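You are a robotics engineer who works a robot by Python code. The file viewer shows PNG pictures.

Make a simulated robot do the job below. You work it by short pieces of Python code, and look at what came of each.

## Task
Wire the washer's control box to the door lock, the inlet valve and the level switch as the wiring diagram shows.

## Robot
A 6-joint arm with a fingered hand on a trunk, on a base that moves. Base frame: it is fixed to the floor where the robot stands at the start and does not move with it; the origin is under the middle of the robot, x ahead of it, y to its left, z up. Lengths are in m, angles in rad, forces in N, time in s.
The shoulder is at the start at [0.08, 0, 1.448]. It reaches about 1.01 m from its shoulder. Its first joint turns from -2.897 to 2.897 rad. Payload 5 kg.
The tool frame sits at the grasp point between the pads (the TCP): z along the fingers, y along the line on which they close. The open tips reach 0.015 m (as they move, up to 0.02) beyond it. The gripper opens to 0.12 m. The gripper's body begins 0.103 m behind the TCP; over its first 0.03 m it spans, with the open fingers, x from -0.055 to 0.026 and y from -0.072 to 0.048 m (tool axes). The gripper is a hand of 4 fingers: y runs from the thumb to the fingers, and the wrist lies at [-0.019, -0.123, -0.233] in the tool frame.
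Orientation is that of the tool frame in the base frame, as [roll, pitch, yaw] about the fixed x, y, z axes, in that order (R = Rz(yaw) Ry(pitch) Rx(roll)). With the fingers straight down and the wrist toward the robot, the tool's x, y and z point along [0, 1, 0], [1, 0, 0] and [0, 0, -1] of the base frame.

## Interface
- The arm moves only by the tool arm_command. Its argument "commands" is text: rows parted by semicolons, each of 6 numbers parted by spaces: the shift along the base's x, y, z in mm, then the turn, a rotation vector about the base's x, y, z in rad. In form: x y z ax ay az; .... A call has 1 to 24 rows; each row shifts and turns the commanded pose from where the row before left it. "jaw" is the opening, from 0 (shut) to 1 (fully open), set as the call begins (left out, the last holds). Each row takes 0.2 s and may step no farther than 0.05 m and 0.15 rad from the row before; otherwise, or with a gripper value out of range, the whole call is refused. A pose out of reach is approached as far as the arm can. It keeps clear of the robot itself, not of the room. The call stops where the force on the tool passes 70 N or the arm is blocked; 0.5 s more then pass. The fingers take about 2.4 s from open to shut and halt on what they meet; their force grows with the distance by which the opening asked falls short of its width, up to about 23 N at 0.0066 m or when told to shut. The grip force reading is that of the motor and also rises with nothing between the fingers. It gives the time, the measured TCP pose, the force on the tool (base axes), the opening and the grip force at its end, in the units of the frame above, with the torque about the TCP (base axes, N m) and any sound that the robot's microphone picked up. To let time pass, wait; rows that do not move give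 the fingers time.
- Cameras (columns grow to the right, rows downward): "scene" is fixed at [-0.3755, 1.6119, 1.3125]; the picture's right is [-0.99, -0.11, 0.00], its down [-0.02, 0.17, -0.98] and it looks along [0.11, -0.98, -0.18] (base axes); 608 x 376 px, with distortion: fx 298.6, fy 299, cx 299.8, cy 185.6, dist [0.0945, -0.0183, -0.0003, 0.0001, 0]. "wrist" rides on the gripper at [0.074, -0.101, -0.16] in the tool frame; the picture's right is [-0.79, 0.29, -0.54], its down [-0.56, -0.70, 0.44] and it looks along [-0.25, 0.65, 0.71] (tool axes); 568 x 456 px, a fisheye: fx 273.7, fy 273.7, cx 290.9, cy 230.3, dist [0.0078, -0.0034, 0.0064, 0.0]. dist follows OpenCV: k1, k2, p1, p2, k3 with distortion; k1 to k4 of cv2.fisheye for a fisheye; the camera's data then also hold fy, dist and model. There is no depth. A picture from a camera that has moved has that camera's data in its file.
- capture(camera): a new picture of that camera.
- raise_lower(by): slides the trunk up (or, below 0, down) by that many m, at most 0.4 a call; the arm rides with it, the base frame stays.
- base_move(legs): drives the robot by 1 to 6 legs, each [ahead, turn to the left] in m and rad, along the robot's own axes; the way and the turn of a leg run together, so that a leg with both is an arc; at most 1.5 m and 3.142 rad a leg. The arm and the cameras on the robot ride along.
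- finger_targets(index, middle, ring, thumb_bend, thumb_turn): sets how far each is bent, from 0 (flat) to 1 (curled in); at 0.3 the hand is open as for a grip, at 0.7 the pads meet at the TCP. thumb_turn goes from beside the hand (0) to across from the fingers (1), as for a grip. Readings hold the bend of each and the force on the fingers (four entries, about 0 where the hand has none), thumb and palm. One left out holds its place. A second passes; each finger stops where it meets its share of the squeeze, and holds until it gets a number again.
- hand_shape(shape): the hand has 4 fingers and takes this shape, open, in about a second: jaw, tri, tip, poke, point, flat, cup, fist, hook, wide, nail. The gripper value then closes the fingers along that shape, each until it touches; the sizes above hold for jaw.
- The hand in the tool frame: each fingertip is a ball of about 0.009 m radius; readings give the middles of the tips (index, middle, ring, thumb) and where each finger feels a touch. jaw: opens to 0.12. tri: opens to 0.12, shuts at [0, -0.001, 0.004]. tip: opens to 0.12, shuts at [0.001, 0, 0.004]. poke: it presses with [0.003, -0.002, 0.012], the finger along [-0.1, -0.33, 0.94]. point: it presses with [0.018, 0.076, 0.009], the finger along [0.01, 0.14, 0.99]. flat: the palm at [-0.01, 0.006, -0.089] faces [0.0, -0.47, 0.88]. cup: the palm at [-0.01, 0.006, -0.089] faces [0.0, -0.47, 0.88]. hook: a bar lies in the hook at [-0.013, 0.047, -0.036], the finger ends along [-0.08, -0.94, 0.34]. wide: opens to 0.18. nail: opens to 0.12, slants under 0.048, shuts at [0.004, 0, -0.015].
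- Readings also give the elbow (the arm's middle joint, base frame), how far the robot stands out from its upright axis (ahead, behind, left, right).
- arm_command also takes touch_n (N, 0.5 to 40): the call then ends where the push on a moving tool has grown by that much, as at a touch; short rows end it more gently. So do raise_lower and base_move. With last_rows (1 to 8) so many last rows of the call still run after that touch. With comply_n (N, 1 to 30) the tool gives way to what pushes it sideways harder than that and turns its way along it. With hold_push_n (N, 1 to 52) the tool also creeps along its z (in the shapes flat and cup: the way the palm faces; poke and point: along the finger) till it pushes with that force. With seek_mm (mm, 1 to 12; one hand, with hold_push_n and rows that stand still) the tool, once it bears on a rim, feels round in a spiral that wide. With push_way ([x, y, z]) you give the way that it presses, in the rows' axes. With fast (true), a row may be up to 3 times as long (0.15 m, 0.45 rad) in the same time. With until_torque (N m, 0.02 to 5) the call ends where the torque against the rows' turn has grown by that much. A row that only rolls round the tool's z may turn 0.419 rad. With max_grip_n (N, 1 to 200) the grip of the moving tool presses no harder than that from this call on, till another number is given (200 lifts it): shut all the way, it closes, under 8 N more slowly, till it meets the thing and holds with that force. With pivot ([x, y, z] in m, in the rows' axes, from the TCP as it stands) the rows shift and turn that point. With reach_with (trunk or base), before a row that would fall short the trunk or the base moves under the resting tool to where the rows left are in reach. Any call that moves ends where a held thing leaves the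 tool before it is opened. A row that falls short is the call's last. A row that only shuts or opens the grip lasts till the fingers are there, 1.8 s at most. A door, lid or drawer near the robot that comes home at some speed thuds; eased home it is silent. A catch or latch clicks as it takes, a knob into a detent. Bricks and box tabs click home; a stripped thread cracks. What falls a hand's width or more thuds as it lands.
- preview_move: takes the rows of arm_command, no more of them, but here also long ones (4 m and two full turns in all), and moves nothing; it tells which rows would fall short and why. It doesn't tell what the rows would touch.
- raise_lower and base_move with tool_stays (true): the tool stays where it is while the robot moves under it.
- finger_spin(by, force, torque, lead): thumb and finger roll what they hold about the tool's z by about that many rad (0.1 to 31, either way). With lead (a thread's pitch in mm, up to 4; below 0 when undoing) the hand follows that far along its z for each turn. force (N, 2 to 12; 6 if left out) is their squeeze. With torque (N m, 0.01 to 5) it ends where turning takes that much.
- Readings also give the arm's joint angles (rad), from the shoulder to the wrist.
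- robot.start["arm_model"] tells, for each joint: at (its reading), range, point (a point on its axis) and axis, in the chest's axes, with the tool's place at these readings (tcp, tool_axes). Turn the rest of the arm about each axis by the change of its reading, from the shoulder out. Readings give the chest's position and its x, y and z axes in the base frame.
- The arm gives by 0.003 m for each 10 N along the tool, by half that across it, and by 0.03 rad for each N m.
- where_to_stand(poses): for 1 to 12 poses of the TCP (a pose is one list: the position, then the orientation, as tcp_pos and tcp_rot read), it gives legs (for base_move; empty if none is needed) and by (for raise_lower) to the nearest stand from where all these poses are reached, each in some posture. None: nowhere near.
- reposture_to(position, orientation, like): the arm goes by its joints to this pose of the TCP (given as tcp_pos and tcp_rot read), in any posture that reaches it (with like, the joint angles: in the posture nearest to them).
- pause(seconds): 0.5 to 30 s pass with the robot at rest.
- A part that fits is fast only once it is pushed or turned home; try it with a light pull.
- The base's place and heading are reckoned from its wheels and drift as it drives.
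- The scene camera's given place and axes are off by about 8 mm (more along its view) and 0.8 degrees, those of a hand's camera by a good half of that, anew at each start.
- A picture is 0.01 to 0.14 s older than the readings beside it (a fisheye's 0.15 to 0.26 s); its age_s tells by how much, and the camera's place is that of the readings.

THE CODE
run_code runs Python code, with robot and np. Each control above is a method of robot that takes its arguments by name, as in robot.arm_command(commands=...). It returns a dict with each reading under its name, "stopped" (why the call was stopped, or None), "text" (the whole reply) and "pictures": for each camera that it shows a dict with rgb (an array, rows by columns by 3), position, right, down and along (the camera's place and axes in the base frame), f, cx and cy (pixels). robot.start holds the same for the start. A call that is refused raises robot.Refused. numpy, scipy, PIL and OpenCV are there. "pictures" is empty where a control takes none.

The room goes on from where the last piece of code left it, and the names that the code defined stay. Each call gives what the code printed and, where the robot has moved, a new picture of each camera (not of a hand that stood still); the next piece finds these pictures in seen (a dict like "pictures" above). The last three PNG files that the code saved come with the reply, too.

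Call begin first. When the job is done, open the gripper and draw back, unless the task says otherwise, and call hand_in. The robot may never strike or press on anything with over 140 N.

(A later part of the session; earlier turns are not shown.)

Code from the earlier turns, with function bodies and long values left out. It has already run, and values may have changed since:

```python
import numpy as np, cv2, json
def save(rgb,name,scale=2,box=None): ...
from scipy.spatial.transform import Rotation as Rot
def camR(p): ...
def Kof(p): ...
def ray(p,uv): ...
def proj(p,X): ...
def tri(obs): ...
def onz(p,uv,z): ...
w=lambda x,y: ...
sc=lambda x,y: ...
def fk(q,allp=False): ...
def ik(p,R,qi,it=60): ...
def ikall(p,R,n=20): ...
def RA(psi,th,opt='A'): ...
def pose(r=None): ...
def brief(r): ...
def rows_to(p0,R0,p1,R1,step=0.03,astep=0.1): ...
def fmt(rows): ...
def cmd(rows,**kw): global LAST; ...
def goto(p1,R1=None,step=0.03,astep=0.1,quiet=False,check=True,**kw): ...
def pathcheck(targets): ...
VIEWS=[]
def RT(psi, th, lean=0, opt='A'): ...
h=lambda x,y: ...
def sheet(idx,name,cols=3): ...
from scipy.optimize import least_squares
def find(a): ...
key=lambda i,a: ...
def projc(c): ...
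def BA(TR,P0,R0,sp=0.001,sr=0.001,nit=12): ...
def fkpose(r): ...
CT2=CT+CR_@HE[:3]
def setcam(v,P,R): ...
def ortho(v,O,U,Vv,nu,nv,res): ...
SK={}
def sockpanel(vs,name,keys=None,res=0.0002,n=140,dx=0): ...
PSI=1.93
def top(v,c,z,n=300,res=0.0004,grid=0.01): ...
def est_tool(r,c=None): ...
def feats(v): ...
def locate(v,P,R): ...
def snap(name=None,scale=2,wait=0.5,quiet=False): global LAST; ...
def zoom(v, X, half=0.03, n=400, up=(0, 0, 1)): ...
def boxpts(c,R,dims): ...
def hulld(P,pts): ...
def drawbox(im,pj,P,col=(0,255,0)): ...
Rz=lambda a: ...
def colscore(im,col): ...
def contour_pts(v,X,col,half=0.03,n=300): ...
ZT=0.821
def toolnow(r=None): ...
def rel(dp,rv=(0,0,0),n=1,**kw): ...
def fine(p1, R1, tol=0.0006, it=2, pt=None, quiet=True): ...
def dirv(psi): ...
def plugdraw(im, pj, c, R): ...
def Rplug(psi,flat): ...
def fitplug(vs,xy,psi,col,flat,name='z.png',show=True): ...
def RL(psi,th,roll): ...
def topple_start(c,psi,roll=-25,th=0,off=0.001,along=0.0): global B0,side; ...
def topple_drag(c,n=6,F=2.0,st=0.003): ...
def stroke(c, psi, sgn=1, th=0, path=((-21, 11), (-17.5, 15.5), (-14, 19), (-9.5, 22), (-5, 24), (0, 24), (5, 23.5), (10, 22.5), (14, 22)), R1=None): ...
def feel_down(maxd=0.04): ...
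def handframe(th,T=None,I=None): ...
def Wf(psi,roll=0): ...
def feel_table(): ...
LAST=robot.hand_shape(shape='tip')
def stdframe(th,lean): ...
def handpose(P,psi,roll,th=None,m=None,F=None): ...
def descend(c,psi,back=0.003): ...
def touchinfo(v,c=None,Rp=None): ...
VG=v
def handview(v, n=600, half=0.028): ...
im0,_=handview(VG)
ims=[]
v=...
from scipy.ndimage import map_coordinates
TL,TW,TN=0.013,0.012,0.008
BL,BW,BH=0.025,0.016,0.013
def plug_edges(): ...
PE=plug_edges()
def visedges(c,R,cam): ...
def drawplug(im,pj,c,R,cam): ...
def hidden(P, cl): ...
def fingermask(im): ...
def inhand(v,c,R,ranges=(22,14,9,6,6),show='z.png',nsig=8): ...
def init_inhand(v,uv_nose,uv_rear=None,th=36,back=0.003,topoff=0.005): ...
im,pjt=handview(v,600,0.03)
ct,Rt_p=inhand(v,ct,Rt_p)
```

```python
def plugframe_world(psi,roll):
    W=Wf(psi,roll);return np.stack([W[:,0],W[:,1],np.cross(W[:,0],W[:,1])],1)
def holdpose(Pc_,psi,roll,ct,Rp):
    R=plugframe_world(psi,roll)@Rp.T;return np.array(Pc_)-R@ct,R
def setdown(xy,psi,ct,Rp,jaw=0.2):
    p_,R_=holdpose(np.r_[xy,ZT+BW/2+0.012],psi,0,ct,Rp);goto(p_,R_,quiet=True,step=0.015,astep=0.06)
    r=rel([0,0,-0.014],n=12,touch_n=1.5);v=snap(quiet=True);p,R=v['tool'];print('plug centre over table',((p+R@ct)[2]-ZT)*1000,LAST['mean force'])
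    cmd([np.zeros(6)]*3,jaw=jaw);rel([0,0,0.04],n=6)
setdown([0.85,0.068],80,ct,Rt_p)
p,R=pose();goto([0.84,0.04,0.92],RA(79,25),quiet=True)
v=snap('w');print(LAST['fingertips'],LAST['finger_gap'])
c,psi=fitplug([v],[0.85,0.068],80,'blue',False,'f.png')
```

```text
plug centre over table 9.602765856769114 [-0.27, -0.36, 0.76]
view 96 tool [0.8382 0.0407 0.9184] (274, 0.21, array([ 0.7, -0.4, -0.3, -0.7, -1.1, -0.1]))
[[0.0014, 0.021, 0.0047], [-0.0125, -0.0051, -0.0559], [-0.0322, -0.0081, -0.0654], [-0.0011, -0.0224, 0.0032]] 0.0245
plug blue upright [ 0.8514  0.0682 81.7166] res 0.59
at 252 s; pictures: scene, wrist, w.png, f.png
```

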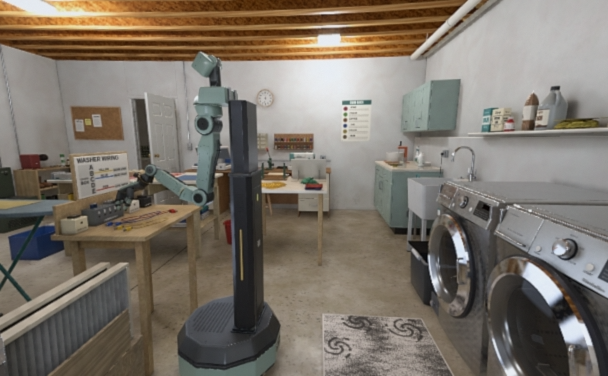

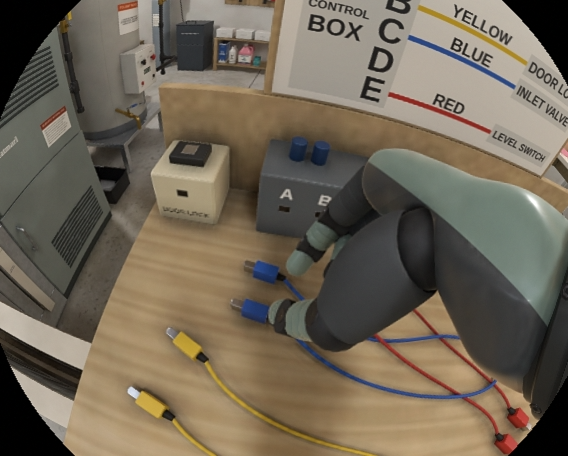

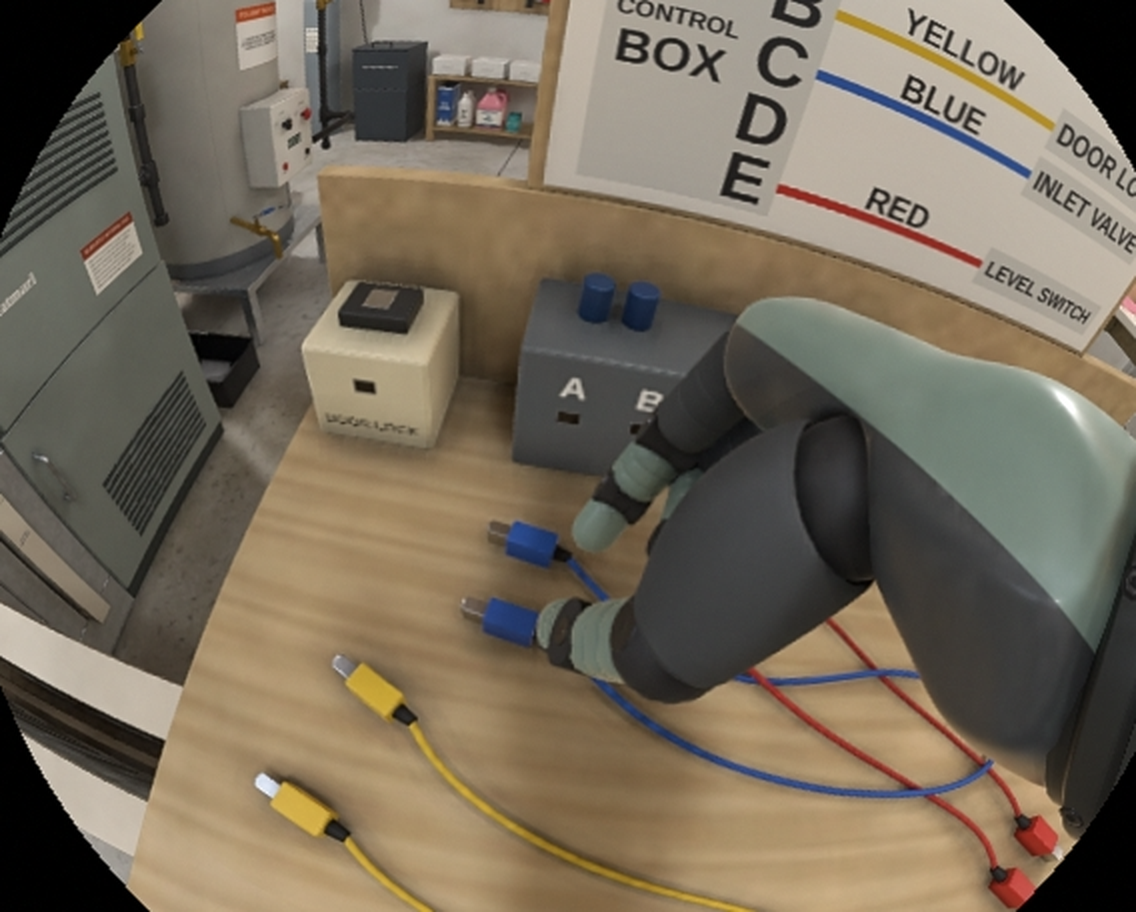

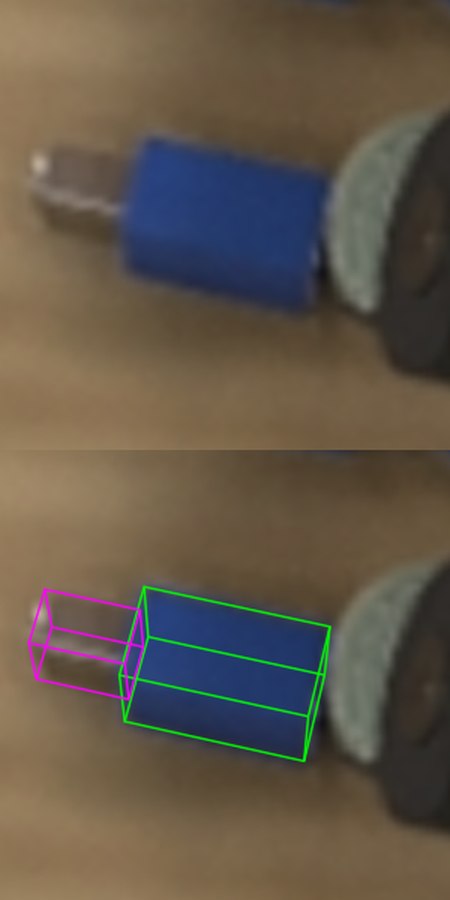

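```python
m0,F0=stdframe(36,4)
def grab(c,psi,force=8,back=0.004):
    descend(c,psi,back)
    cmd([np.zeros(6)],jaw=0.14)
    rel([0,0,-0.0007]);v=feel_table()
    cmd([np.zeros(6)]*5,jaw=0.0,max_grip_n=force);v=snap(quiet=True);touchinfo(v)
    p,R=v['tool'];ct=R.T@(c-p);Rp=R.T@plugframe_world(psi,0)
    ct,Rp=inhand(v,ct,Rp,show='i.png')
    rel([0,0,0.02],n=5);v=snap(quiet=True);touchinfo(v)
    return inhand(v,ct,Rp)
ct,Rt_p=grab(c,psi)
```

```text
fine: view 98 err mm [ 0.  -0.1  0. ] ang [ 0.003  0.001 -0.003]
fine: view 100 err mm [-0.5 -0.1  0. ] ang [ 0.003  0.002 -0.003]
felt 3 [0.0, 0.2, 0.1, 0.0, 1.7, 0.0] [-0.25, -0.36, 1.14] [None, None, None, [-0.0081, -0.0241, 0.0147]] ball heights idx,thumb [15.3 12.5]
felt 0 [0.1, 0.1, 0.1, 0.0, 0.1, 0.0] [-0.05, -0.03, 0.07] None ball heights idx,thumb [16.  12.8]
gap 0.0114 gf 8.4 ff [6.3, 0.0, 0.0, 0.0, 6.5, 0.1] F [0.31, 0.16, 0.7] tips [0.0013, 0.0147, 0.0052] [-0.0001, -0.0133, 0.0021]
   touch 0 [0.0017, 0.0089, 0.004] height 14.8 ball 14.0
   touch 3 [-0.0006, -0.0065, 0.0042] height 12.2 ball 13.7
inhand c [ 0.1  0.4 11.1] nose [21.6 -4.  24.1] d [ 0.843 -0.172  0.509] n [0.145 0.985 0.094] pts 151 res 1.1 sd [0.2 0.3 0.5 0.7 0.9 0.7]
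   touches in plug frame [array([-3.7,  7.9, -7. ]), array([-2.9, -7.6, -5.5])] ball line [0.05  0.993 0.11 ]
gap 0.0114 gf 7.7 ff [6.2, 0.1, 0.0, 0.0, 6.2, 0.1] F [0.04, -0.01, -0.42] tips [0.0013, 0.0147, 0.0052] [-0.0001, -0.0133, 0.0021]
   touch 0 [0.0012, 0.0078, 0.004] height 34.3 ball 33.9
   touch 3 [0.0005, -0.006, 0.0044] height 32.6 ball 33.6
inhand c [ 0.1  0.3 10.9] nose [21.4 -3.9 24.1] d [ 0.838 -0.163  0.52 ] n [0.132 0.986 0.097] pts 146 res 1.1 sd [0.2 0.3 0.5 0.8 0.9 0.8]
   touches in plug frame [array([-3.9,  6.9, -6.5]), array([-2. , -6.7, -5.6])] ball line [0.05  0.993 0.11 ]
at 265 s; pictures: scene, wrist, i.png, z.png
```

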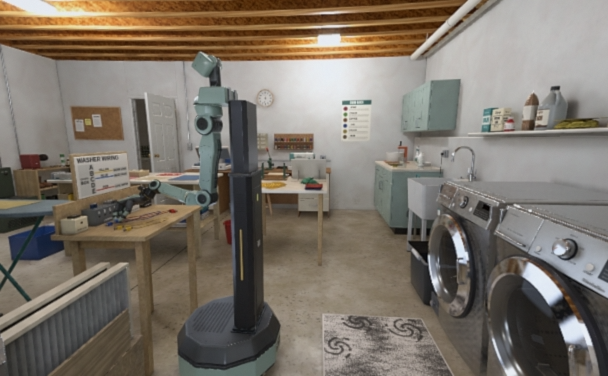

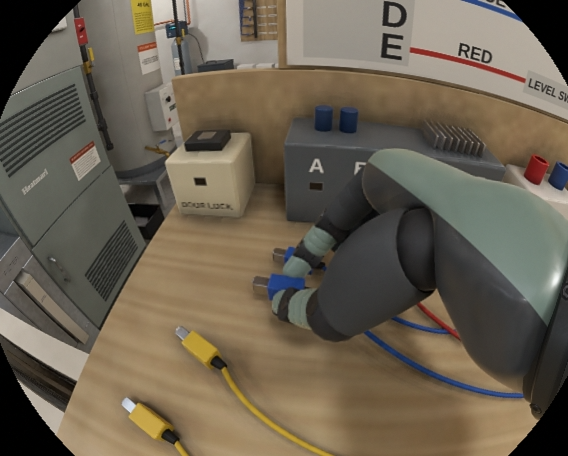

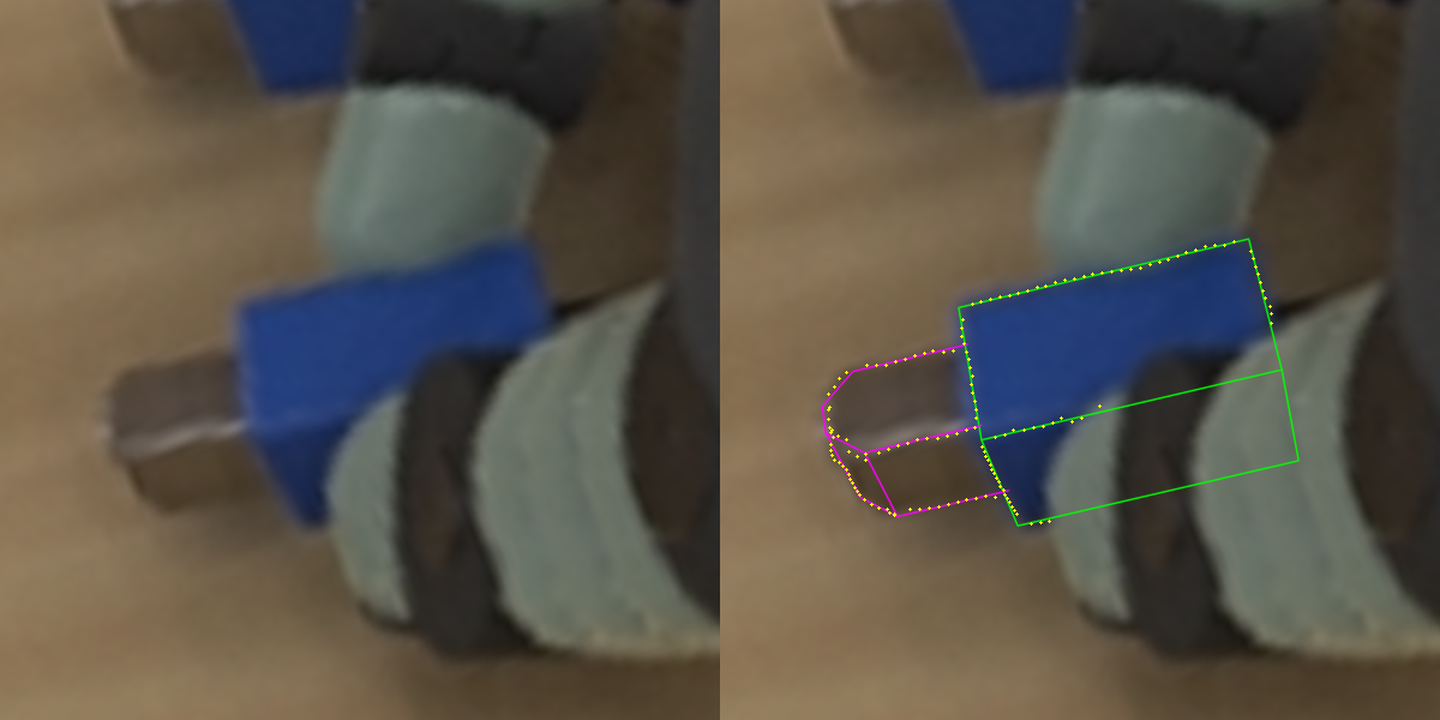

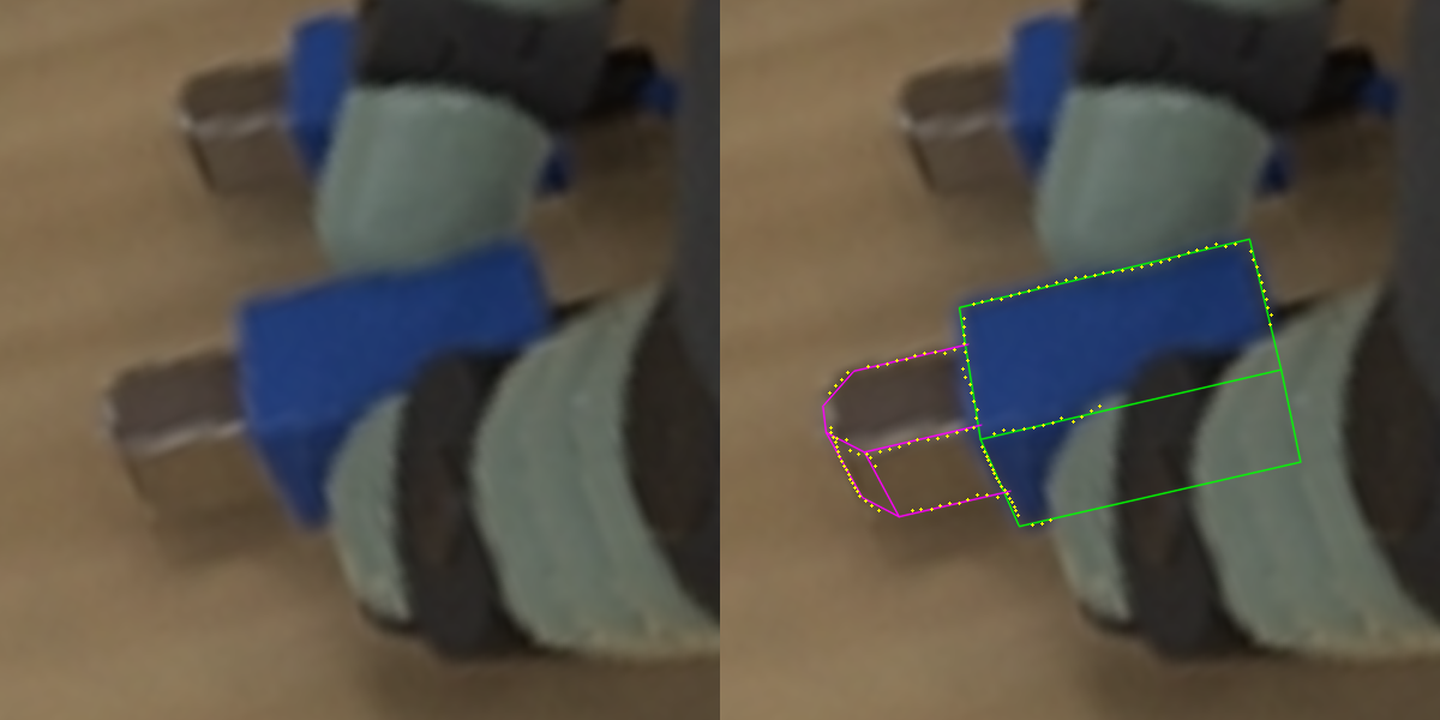

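```python
vg=VIEWS[-2];p,R=vg['tool']
cg,Rg=inhand(vg,ct,Rt_p,show=None)
print('centre height',((p+R@cg)[2]-ZT)*1000,'axes world\n',R@Rg, 'pitch',np.degrees(np.arcsin((R@Rg)[2,0])),'roll',np.degrees(np.arcsin((R@Rg)[2,1])))
print('corner heights',np.sort([((p+R@q_)[2]-ZT)*1000 for q_ in boxpts(cg,Rg,np.array([BL,BH,BW]))]).round(1))
D=dirv(PSI)
def sockpose(k,gap,ct,Rp,roll=90,dy=0,dz=0):
    # gap: distance of the nose in front of the face
    return holdpose(SK[k]-D*(gap+BL/2+TL)+dirv(PSI+90)*dy+[0,0,dz],PSI,roll,ct,Rp)
V=[holdpose((0.84,0.05,0.89),75,0,ct,Rt_p),holdpose((0.83,-0.08,0.91),40,40,ct,Rt_p),holdpose((0.86,-0.2,0.90),15,75,ct,Rt_p),sockpose('inlet',0.03,ct,Rt_p,dz=0.015),sockpose('inlet',-0.013,ct,Rt_p)]
pathcheck(V)
p_,R_=V[-1]
for n_,x_ in [('wrist',[-0.019,-0.123,-0.233]),('cam',CT2),('mcp',[0.012,0.049,-0.085]),('front',[0.029,0.0,-0.06]),('front2',[0.029,0.0,-0.1])]: print(n_,p_+R_@x_)
```

```text
inhand c [ 0.1  0.4 11.1] nose [21.6 -4.  24. ] d [ 0.845 -0.173  0.505] n [0.147 0.985 0.092] pts 151 res 1.0 sd [0.2 0.3 0.5 0.7 0.9 0.7]
   touches in plug frame [array([-3.7,  7.9, -7. ]), array([-2.9, -7.6, -5.6])] ball line [0.05  0.993 0.11 ]
centre height 7.50133354928284 axes world
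 [[-0.0389  0.9961  0.0797]
 [ 0.9966  0.0328  0.0758]
 [ 0.0729  0.0824 -0.9939]] pitch 4.181378103900144 roll 4.725653891994152
corner heights [-1.9 -0.8 -0.1  1.  14.  15.1 15.8 16.9]
  to [0.8373 0.0449 0.8992] q [ 0.09 -0.05  2.06  0.21 -1.19  0.53] worst 0.0 min|q5| 1.1 elbow [ 0.34 -0.    0.98]
  to [ 0.8288 -0.0874  0.9179] q [ 0.38  0.26  1.88  0.26 -1.9   1.08] worst 0.0 min|q5| 1.25 elbow [ 0.46 -0.05  1.  ]
  to [ 0.8567 -0.2097  0.9037] q [ 0.69  0.56  1.21  0.61 -1.94  1.37] worst 0.0 min|q5| 1.91 elbow [ 0.52 -0.16  1.06]
  to [ 0.9111 -0.2577  0.8851] q [ 0.75  0.84  0.51  0.78 -1.67  1.35] worst 0.0 min|q5| 1.67 elbow [ 0.56 -0.23  1.14]
  to [ 0.9541 -0.2562  0.8701] q [ 0.71  1.02  0.11  0.77 -1.48  1.24] worst 0.0315 min|q5| 1.48 elbow [ 0.6  -0.24  1.21]
wrist [ 0.8434 -0.4461  1.0167]
cam [ 0.9554 -0.4232  0.9744]
mcp [ 0.9146 -0.3367  0.8285]
front [ 0.9494 -0.3227  0.8722]
front2 [ 0.9298 -0.3573  0.8761]
at 265 s; pictures: none, as the robot has not moved
```

```python
def estcheck(vg,c,psi):
    p,R=vg['tool'];c0=R.T@(c-p);R0=R.T@plugframe_world(psi,0)
    vv=dict(vg);r=dict(vg['r']);r['touch']=[list(c0),None,None,list(c0)];vv['r']=r
    cg,Rg=inhand(vv,c0,R0,show='i.png',nsig=60)
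    print('  >> centre',((p+R@cg)-c)*1000,'pitch',np.degrees(np.arcsin((R@Rg)[2,0])).round(1),'roll',np.degrees(np.arcsin((R@Rg)[2,1])).round(1),'yaw',np.degrees(np.arctan2((R@Rg)[1,0],(R@Rg)[0,0])).round(1))
estcheck(VIEWS[87],np.array([0.8547,0.071,0.829]),82.4)
estcheck(VIEWS[79],np.array([0.8481,0.0726,0.829]),79.4)
estcheck(VIEWS[101],c,psi)
estcheck(VIEWS[102],c,psi)
```

```text
inhand c [-2.  -0.1 12.2] nose [19.4 -1.9 26. ] d [ 0.837 -0.07   0.543] n [0.047 0.997 0.056] pts 175 res 1.0 sd [0.2 0.3 0.5 0.6 0.8 0.7]
   touches in plug frame [array([ 0.2, -0.1,  0.3]), array([ 0.2, -0.1,  0.3])] ball line [-0.005  1.     0.027]
  >> centre [ 0.0887 -0.2014  0.2917] pitch 2.9 roll 3.9 yaw 86.7
inhand c [ 4.9 14.7  6.7] nose [24.1  7.6 22. ] d [ 0.752 -0.276  0.599] n [0.233 0.961 0.151] pts 146 res 1.0 sd [0.2 0.4 0.6 0.7 0.8 0.8]
   touches in plug frame [array([1.4, 0.1, 5.3]), array([1.4, 0.1, 5.3])] ball line [0.13  0.986 0.103]
  >> centre [-0.5749 -1.1917  5.3126] pitch -1.1 roll 3.5 yaw 81.7
inhand c [ 0.4 -0.9 10.1] nose [22.  -2.7 23.5] d [ 0.848 -0.07   0.526] n [0.061 0.998 0.034] pts 173 res 1.0 sd [0.2 0.3 0.5 0.6 0.8 0.7]
   touches in plug frame [array([0.4, 0.1, 1. ]), array([0.4, 0.1, 1. ])] ball line [0.028 0.999 0.026]
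  >> centre [-0.18   -0.4563  0.9871] pitch 3.8 roll 4.5 yaw 86.2
inhand c [ 0.8 -1.   9.2] nose [22.3 -4.  22.6] d [ 0.842 -0.117  0.526] n [0.092 0.993 0.074] pts 141 res 1.0 sd [0.2 0.4 0.6 0.7 0.8 0.7]
   touches in plug frame [array([ 0.5, -0. ,  1.9]), array([ 0.5, -0. ,  1.9])] ball line [ 0.033  0.999 -0.006]
  >> centre [-0.1087 -0.6208  1.8726] pitch 3.3 roll 3.8 yaw 88.9
at 265 s; pictures: i.png
```

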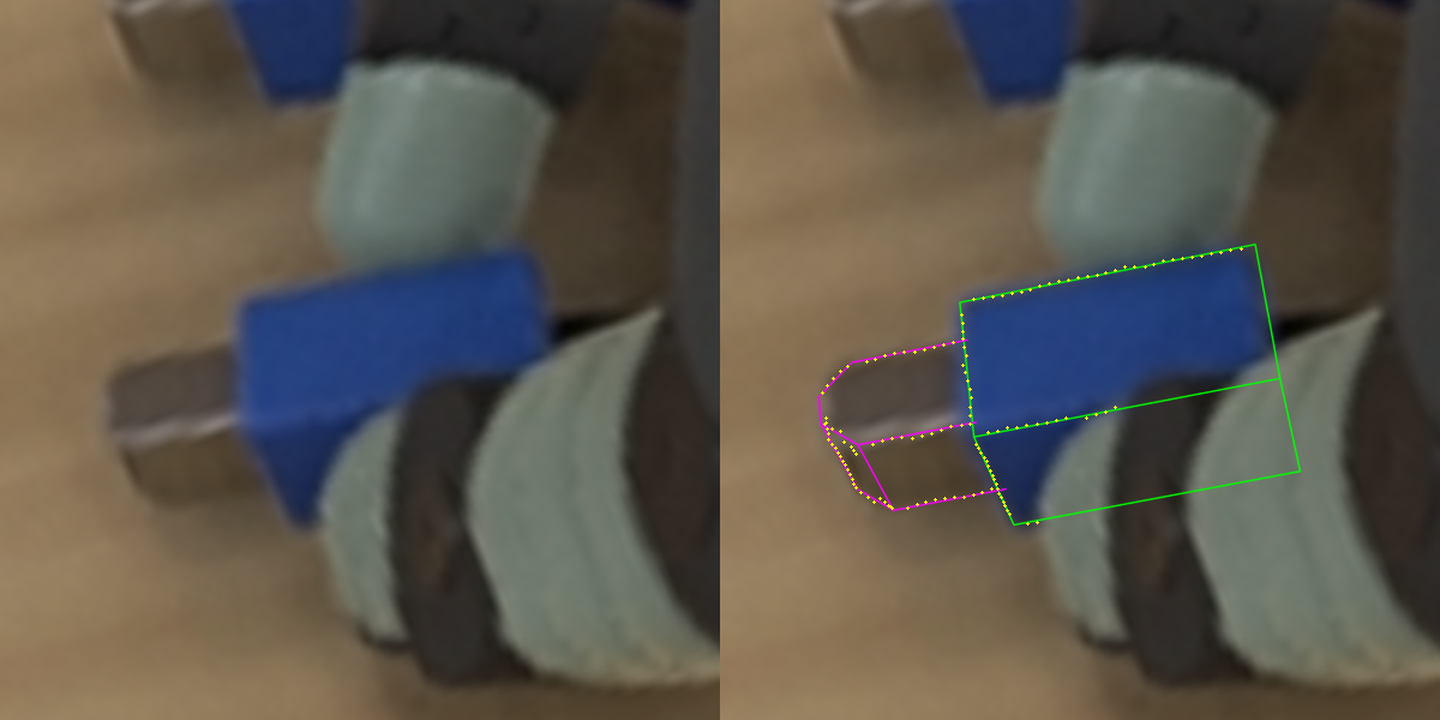

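```python
def edgefit(v,c,R,prior,ranges=(22,14,9,6,6),imgs=None):
    im,pjt,fm,f=imgs
    for rg in ranges:
        cl=R.T@(CT2-c);Ps=[];Ns=[];Ts=[]
        for a,b,t,s_ in visedges(c,R,CT2):
            if abs(s_)<0.12 and s_>0: continue
            L=np.linalg.norm(b-a);k=max(1,int(L/0.0008))
            for u in (np.arange(k)+.5)/k:
                if t!='n' and min(u,1-u)*L<0.0012: continue
                P=a+(b-a)*u
                if hidden(P,cl): continue
                uv=pjt(np.array([c+R@P,c+R@(P+(b-a)*0.01)]));e=uv[1]-uv[0];e/=np.linalg.norm(e);n=np.array([-e[1],e[0]])
                ss=np.arange(-rg-1,rg+2,1.0);xy=uv[0]+ss[:,None]*n
                if xy.min()<0 or xy.max()>598: continue
                pr=np.stack([map_coordinates(f[...,k_],[xy[:,1],xy[:,0]],order=1) for k_ in range(3)],1)
                g=np.linalg.norm(pr[2:]-pr[:-2],axis=1);j=np.argmax(g*(1-0.3*(ss[1:-1]/rg)**2));q_=xy[j+1]
                if g[j]<0.012 or j in (0,len(g)-1) or fm[int(q_[1]),int(q_[0])] or fm[int(uv[0][1]),int(uv[0][0])]: continue
                Ps.append(P);Ns.append(n);Ts.append(q_)
        Ps,Ns,Ts=map(np.array,(Ps,Ns,Ts))
        def res(x):
            R_=Rot.from_rotvec(x[3:]).as_matrix()@R;c_=c+x[:3]
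            e=((pjt(c_+Ps@R_.T)-Ts)*Ns).sum(1)
            return np.r_[np.sign(e)*np.sqrt(np.log1p((e/3)**2))*3/5,prior(c_,R_),x[:3]/0.005,x[3:]/0.2]
        o=least_squares(res,np.zeros(6),x_scale=[1e-3]*3+[.05]*3);x=o.x
        R=Rot.from_rotvec(x[3:]).as_matrix()@R;c=c+x[:3]
    return c,R,Ts,np.median(np.abs(o.fun[:len(Ps)])*5)
def prep(v):
    im,pjt=handview(v,600,0.03);return im,pjt,fingermask(im),np.log(cv2.GaussianBlur(im.astype(np.float32),(0,0),2.5)+25)
def levelprior(v):
    p,R=v['tool'];up=R[2]
    return lambda c_,R_:np.r_[(p[2]+up@c_-ZT-BW/2)/0.0001,up@R_[:,0]/0.002,up@R_[:,1]/0.002]
BI=[]
for i,cc,ps in [(87,np.array([0.8547,0.071,0.829]),82.4),(88,np.array([0.8547,0.071,0.829]),82.4),(100,c,psi),(101,c,psi),(102,c,psi)]:
    vg=VIEWS[i];p,R=vg['tool'];I=prep(vg)
    c1,R1,T1,e1=edgefit(vg,R.T@(cc-p),R.T@plugframe_world(ps,0),levelprior(vg),imgs=I)
    c2,R2,T2,e2=edgefit(vg,c1,R1,lambda c_,R_:np.r_[R_[:,1]@(c1-c_)/0.0002],imgs=I)
    b=np.r_[R2.T@(c1-c2)*1000,np.degrees(Rot.from_matrix(R2.T@R1).as_rotvec())];BI.append(b)
    print(i,'level',p+R@c1,np.degrees(np.arctan2((R@R1)[1,0],(R@R1)[0,0])).round(1),e1.round(2),e2.round(2),'bias',b.round(2))
save(np.hstack([drawplug(I[0].copy(),I[1],c1,R1,CT2),drawplug(I[0].copy(),I[1],c2,R2,CT2)]),'i.png',1.2)
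```

```text
87 level [0.8544 0.0707 0.829 ] 84.4 1.64 0.95 bias [ 0.03 -0.01  0.79  3.74 -2.6   1.99]
88 level [0.8545 0.0705 0.829 ] 83.7 1.77 0.98 bias [-0.09 -0.02  0.81  3.67 -2.54  2.85]
100 level [0.8511 0.0677 0.829 ] 82.9 1.1 0.96 bias [ 0.06 -0.02  0.54  2.69 -2.68  1.91]
101 level [0.8512 0.0679 0.829 ] 82.6 1.73 0.97 bias [ 0.13  0.01  0.94  4.35 -3.88  3.44]
102 level [0.8523 0.068  0.829 ] 87.0 1.04 0.96 bias [ 0.14  0.    0.42  3.7  -3.72  2.3 ]
at 265 s; pictures: i.png
```

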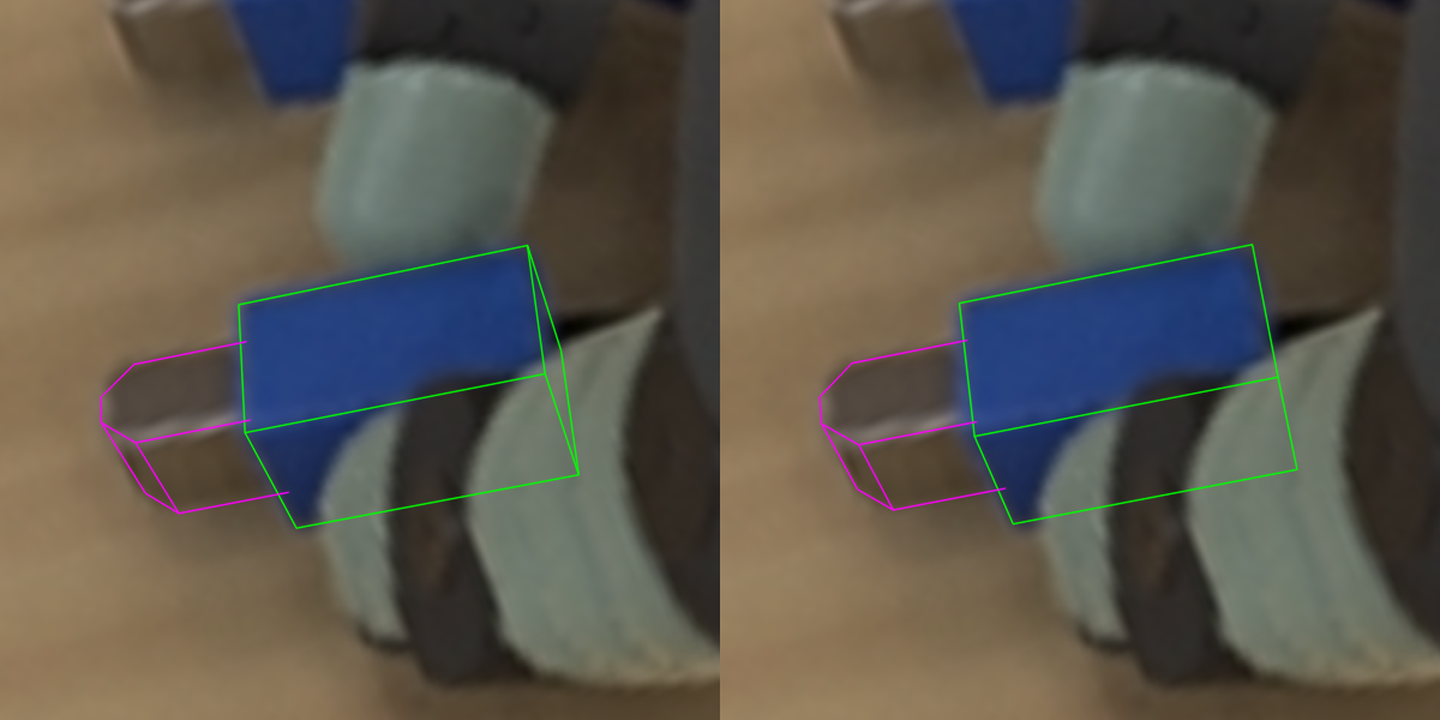

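```python
HOLD={}
def freefit(v,c0,R0,cref,I=None):
    I=I or prep(v)
    return edgefit(v,c0,R0,lambda c_,R_:np.r_[R_[:,1]@(cref-c_)/0.0002],imgs=I)
def set_hold(vg,c0,R0):
    I=prep(vg);c1,R1,T1,e1=edgefit(vg,c0,R0,levelprior(vg),imgs=I)
    tc=vg['r']['touch'];mt=(np.array(tc[0])+tc[3])/2;anchor=mt-R1[:,1]*(R1[:,1]@(mt-c1))
    c2,R2,T2,e2=freefit(vg,c1,R1,anchor,I)
    HOLD.update(c=c1,R=R1,bc=R2.T@(c1-c2),bR=R2.T@R1,fc=c2,fR=R2,anchor=anchor,c0=c1,R0=R1)
    print('hold c',(c1*1000).round(1),'d',R1[:,0].round(3),'n',R1[:,1].round(3),'grip at',(R1.T@(mt-c1)*1000).round(1),'bias',np.degrees(Rot.from_matrix(HOLD['bR']).as_rotvec()).round(1),'res',e1.round(1),e2.round(1))
    save(np.hstack([I[0],drawplug(I[0].copy(),I[1],c1,R1,CT2)]),'i.png',1)
def track(v,update=True,show='t.png'):
    I=prep(v);c2,R2,T2,e2=freefit(v,HOLD['fc'],HOLD['fR'],HOLD['anchor'],I)
    c1=c2+R2@HOLD['bc'];R1=R2@HOLD['bR'];N=np.array([BL/2+TL,0,0])
    print('track: nose moved (plug axes)',(HOLD['R0'].T@(c1+R1@N-HOLD['c0']-HOLD['R0']@N)*1000).round(1),'turn deg',np.degrees(Rot.from_matrix(HOLD['R0'].T@R1).as_rotvec()).round(1),'res',e2.round(1),len(T2),'tips',v['r']['fingertips'][0],v['r']['fingertips'][3],'ff',v['r']['finger forces'][0])
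    if update: HOLD.update(c=c1,R=R1,fc=c2,fR=R2)
    im2=drawplug(I[0].copy(),I[1],c1,R1,CT2)
    if show: save(np.hstack([I[0],im2]),show,1)
    return c1,R1,I,im2
set_hold(VIEWS[-2],ct,Rt_p);track(VIEWS[-1])
def hp(P,psi,roll): return holdpose(P,psi,roll,HOLD['c'],HOLD['R'])
def sp(k,gap,**kw): return sockpose(k,gap,HOLD['c'],HOLD['R'],**kw)
goto(*hp((0.845,0.055,0.885),78,0),quiet=True,step=0.015)
LAST=robot.raise_lower(by=-0.05,tool_stays=True);brief(LAST);print(LAST['chest position'])
V=[hp((0.86,-0.08,0.885),55,35),hp((0.89,-0.2,0.885),20,70),sp('inlet',0.03,dz=0.012),sp('inlet',-0.014)]
pathcheck(V)
```

```text
hold c [ 0.1 -0.1 10.5] d [ 0.809 -0.133  0.573] n [0.066 0.989 0.136] grip at [-3.5  0.5 -5.5] bias [ 5.  -4.2  2.4] res 1.8 1.0
track: nose moved (plug axes) [-0.1  0.2  0.5] turn deg [ 0.9 -0.9  0.6] res 1.1 146 tips [0.0013, 0.0147, 0.0052] [-0.0001, -0.0133, 0.0021] ff 6.2
t 267.2 p [0.8431 0.0501 0.8943] rpy [3.037, -0.64, 1.3] F [-0.3, 0.2, -0.7] gap 0.0112 gf 8.1 stop None q [0.147, -0.038, 0.0, 2.105, 0.384, -1.199, 0.408] snd []
[0.246, -0.001, 1.3393]
  to [ 0.8595 -0.0872  0.8926] q [ 0.4   0.3   1.85  0.35 -1.79  0.81] worst 0.0 min|q5| 1.25 elbow [ 0.47 -0.06  0.96]
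  to [ 0.8867 -0.2091  0.8891] q [ 0.64  0.56  1.35  0.55 -1.9   1.35] worst 0.0 min|q5| 1.8 elbow [ 0.53 -0.15  1.02]
  to [ 0.9106 -0.2569  0.8822] q [ 0.75  0.65  1.02  0.79 -1.78  1.58] worst 0.0001 min|q5| 1.78 elbow [ 0.53 -0.19  1.04]
  to [ 0.9546 -0.2554  0.8702] q [ 0.7   0.78  0.75  0.78 -1.65  1.51] worst 0.0001 min|q5| 1.65 elbow [ 0.57 -0.2   1.08]
at 267 s; pictures: scene, wrist, i.png, t.png
```

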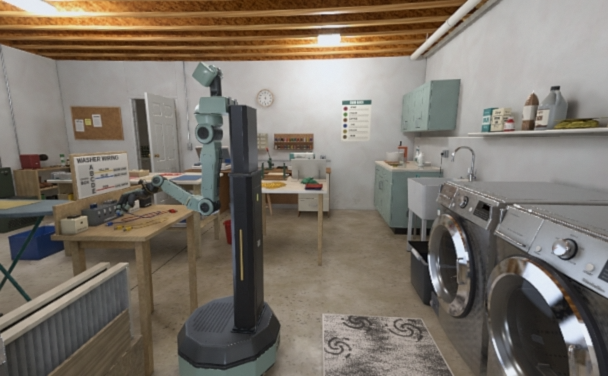

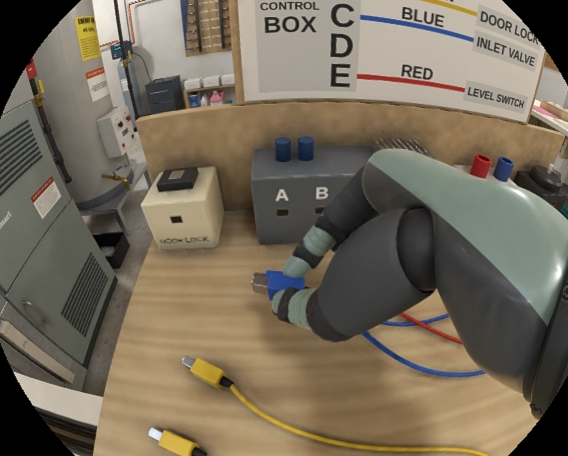

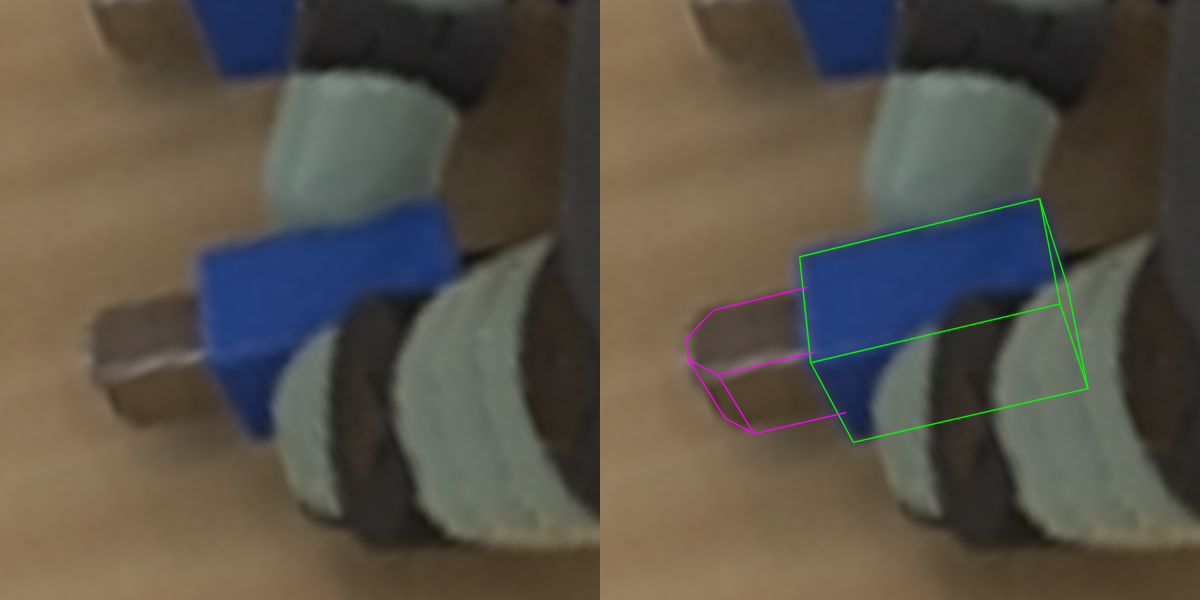

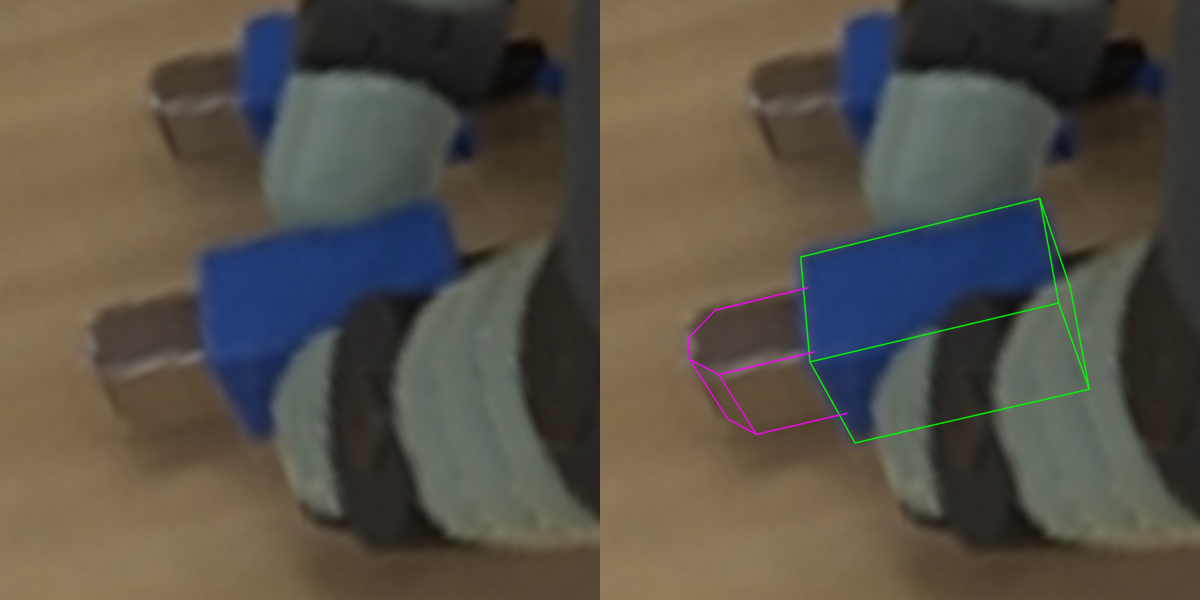

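```python
ims=[]
for p_,R_ in V[:3]:
    goto(p_,R_,quiet=True,step=0.015,astep=0.07);v=snap();track(v);ims.append(v['rgb'])
save(np.hstack(ims),'w.png',1)
```

```text
view 105 tool [ 0.8594 -0.0882  0.8915] (40, 0.83, array([ 0.3, -0. , -0.2,  0.1, -0.7,  1.2]))
track: nose moved (plug axes) [0.6 1.3 0.3] turn deg [-2.4 -0.6  2. ] res 1.1 136 tips [0.0013, 0.0147, 0.0052] [0.0007, -0.0137, 0.0032] ff 5.9
view 106 tool [ 0.887  -0.2086  0.8905] (18, 0.96, array([ 0.1, -0.3, -0.2, -0.6,  0. , -0.2]))
track: nose moved (plug axes) [0.8 1.5 0.4] turn deg [2.1 0.1 3.3] res 1.3 141 tips [0.0013, 0.0147, 0.0052] [-0.0005, -0.0131, 0.0031] ff 6.0
view 107 tool [ 0.9106 -0.2565  0.8822] (29, 0.7, array([ 0. , -0.3, -0.4, -0.4,  0.4,  0.2]))
track: nose moved (plug axes) [-0.1  0.5  1.6] turn deg [ 8.  -3.8  2.6] res 1.0 160 tips [0.0013, 0.0147, 0.0052] [-0.0005, -0.0131, 0.0031] ff 6.2
at 276 s; pictures: scene, wrist, t.png, w.png
```

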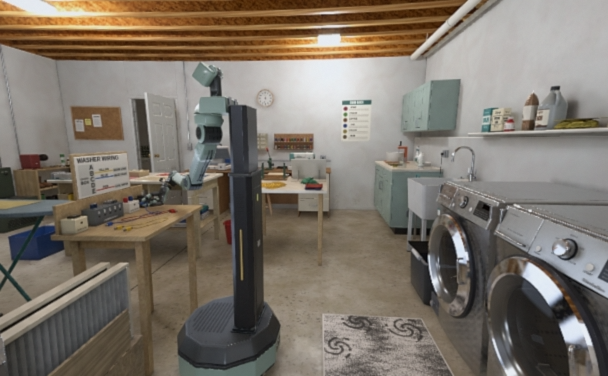

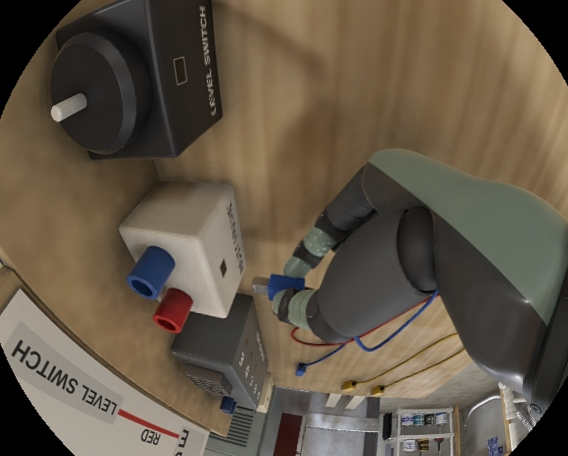

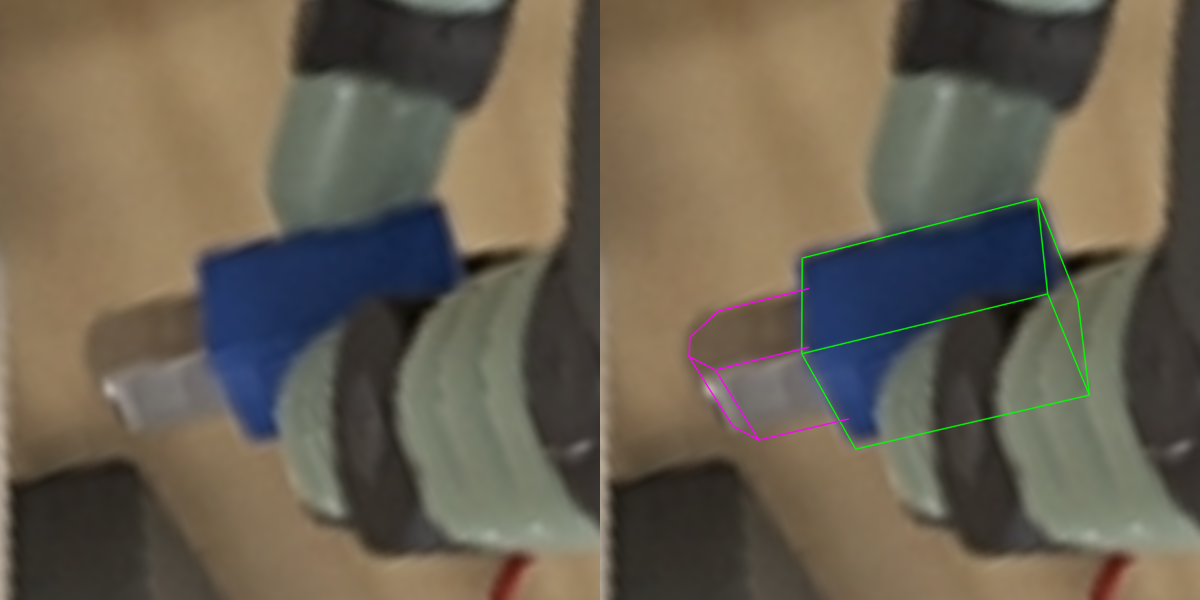

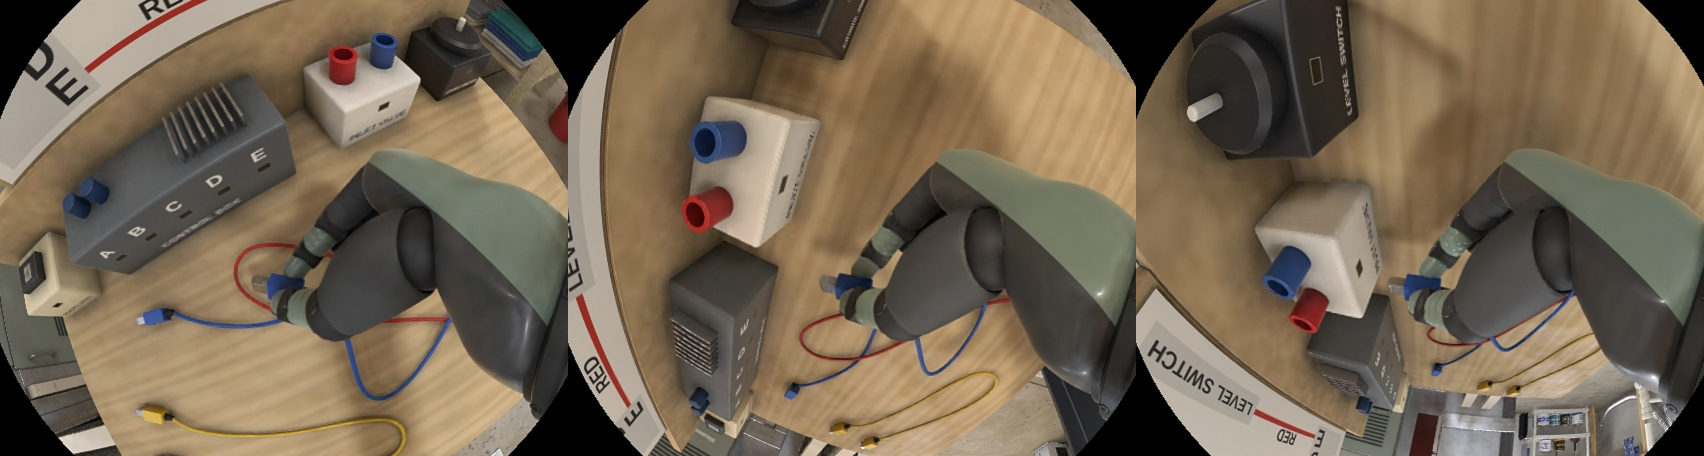

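```python
HOLD.update(c=HOLD['c0'],R=HOLD['R0'])
NOSE=np.array([BL/2+TL,0,0]);LFT=dirv(PSI+90);UP=np.array([0,0,1.])
def noserel(k,tool=None):
    p,R=tool or toolnow();n=p+R@(HOLD['c']+HOLD['R']@NOSE)-SK[k];return np.array([n@D,n@LFT,n[2]])*1000
def sockview(v,k,n=600,half=0.03,draw=True):
    p,R=v['tool'];im,pj=zoom(v,SK[k]-D*0.012,half,n);im2=im.copy()
    if draw: drawplug(im2,pj,p+R@HOLD['c'],R@HOLD['R'],v['position'])
    q_=pj([SK[k]+LFT*a*.0068+UP*b*.005 for a,b in((1,1),(1,-1),(-1,-1),(-1,1))])
    cv2.polylines(im2,[(q_*16).astype(np.int32)],True,(0,255,255),1,cv2.LINE_AA,4)
    return im,im2
def lineup(k,gap,dy=0,dz=0,it=2,roll=90):
    p_,R_=sp(k,gap,dy=dy,dz=dz,roll=roll)
    if np.linalg.norm(p_-pose()[0])>0.006: goto(p_,R_,quiet=True,step=0.008)
    v=fine(p_,R_,it=it,tol=0.0005);print('nose rel',noserel(k,v['tool']).round(1),noserel(k).round(1),LAST['mean force'])
    save(np.hstack(sockview(v,k)),'z.png',1.2);return v
v=lineup('inlet',0.008)
```

```text
fine: view 110 err mm [-0.8  0.2  0.7] ang [-0.003  0.006  0.004]
nose rel [-7.2 -0.3 -0.5] [-7.4  0.2 -0.4] [0.15, -0.13, -0.52]
at 281 s; pictures: scene, wrist, z.png
```

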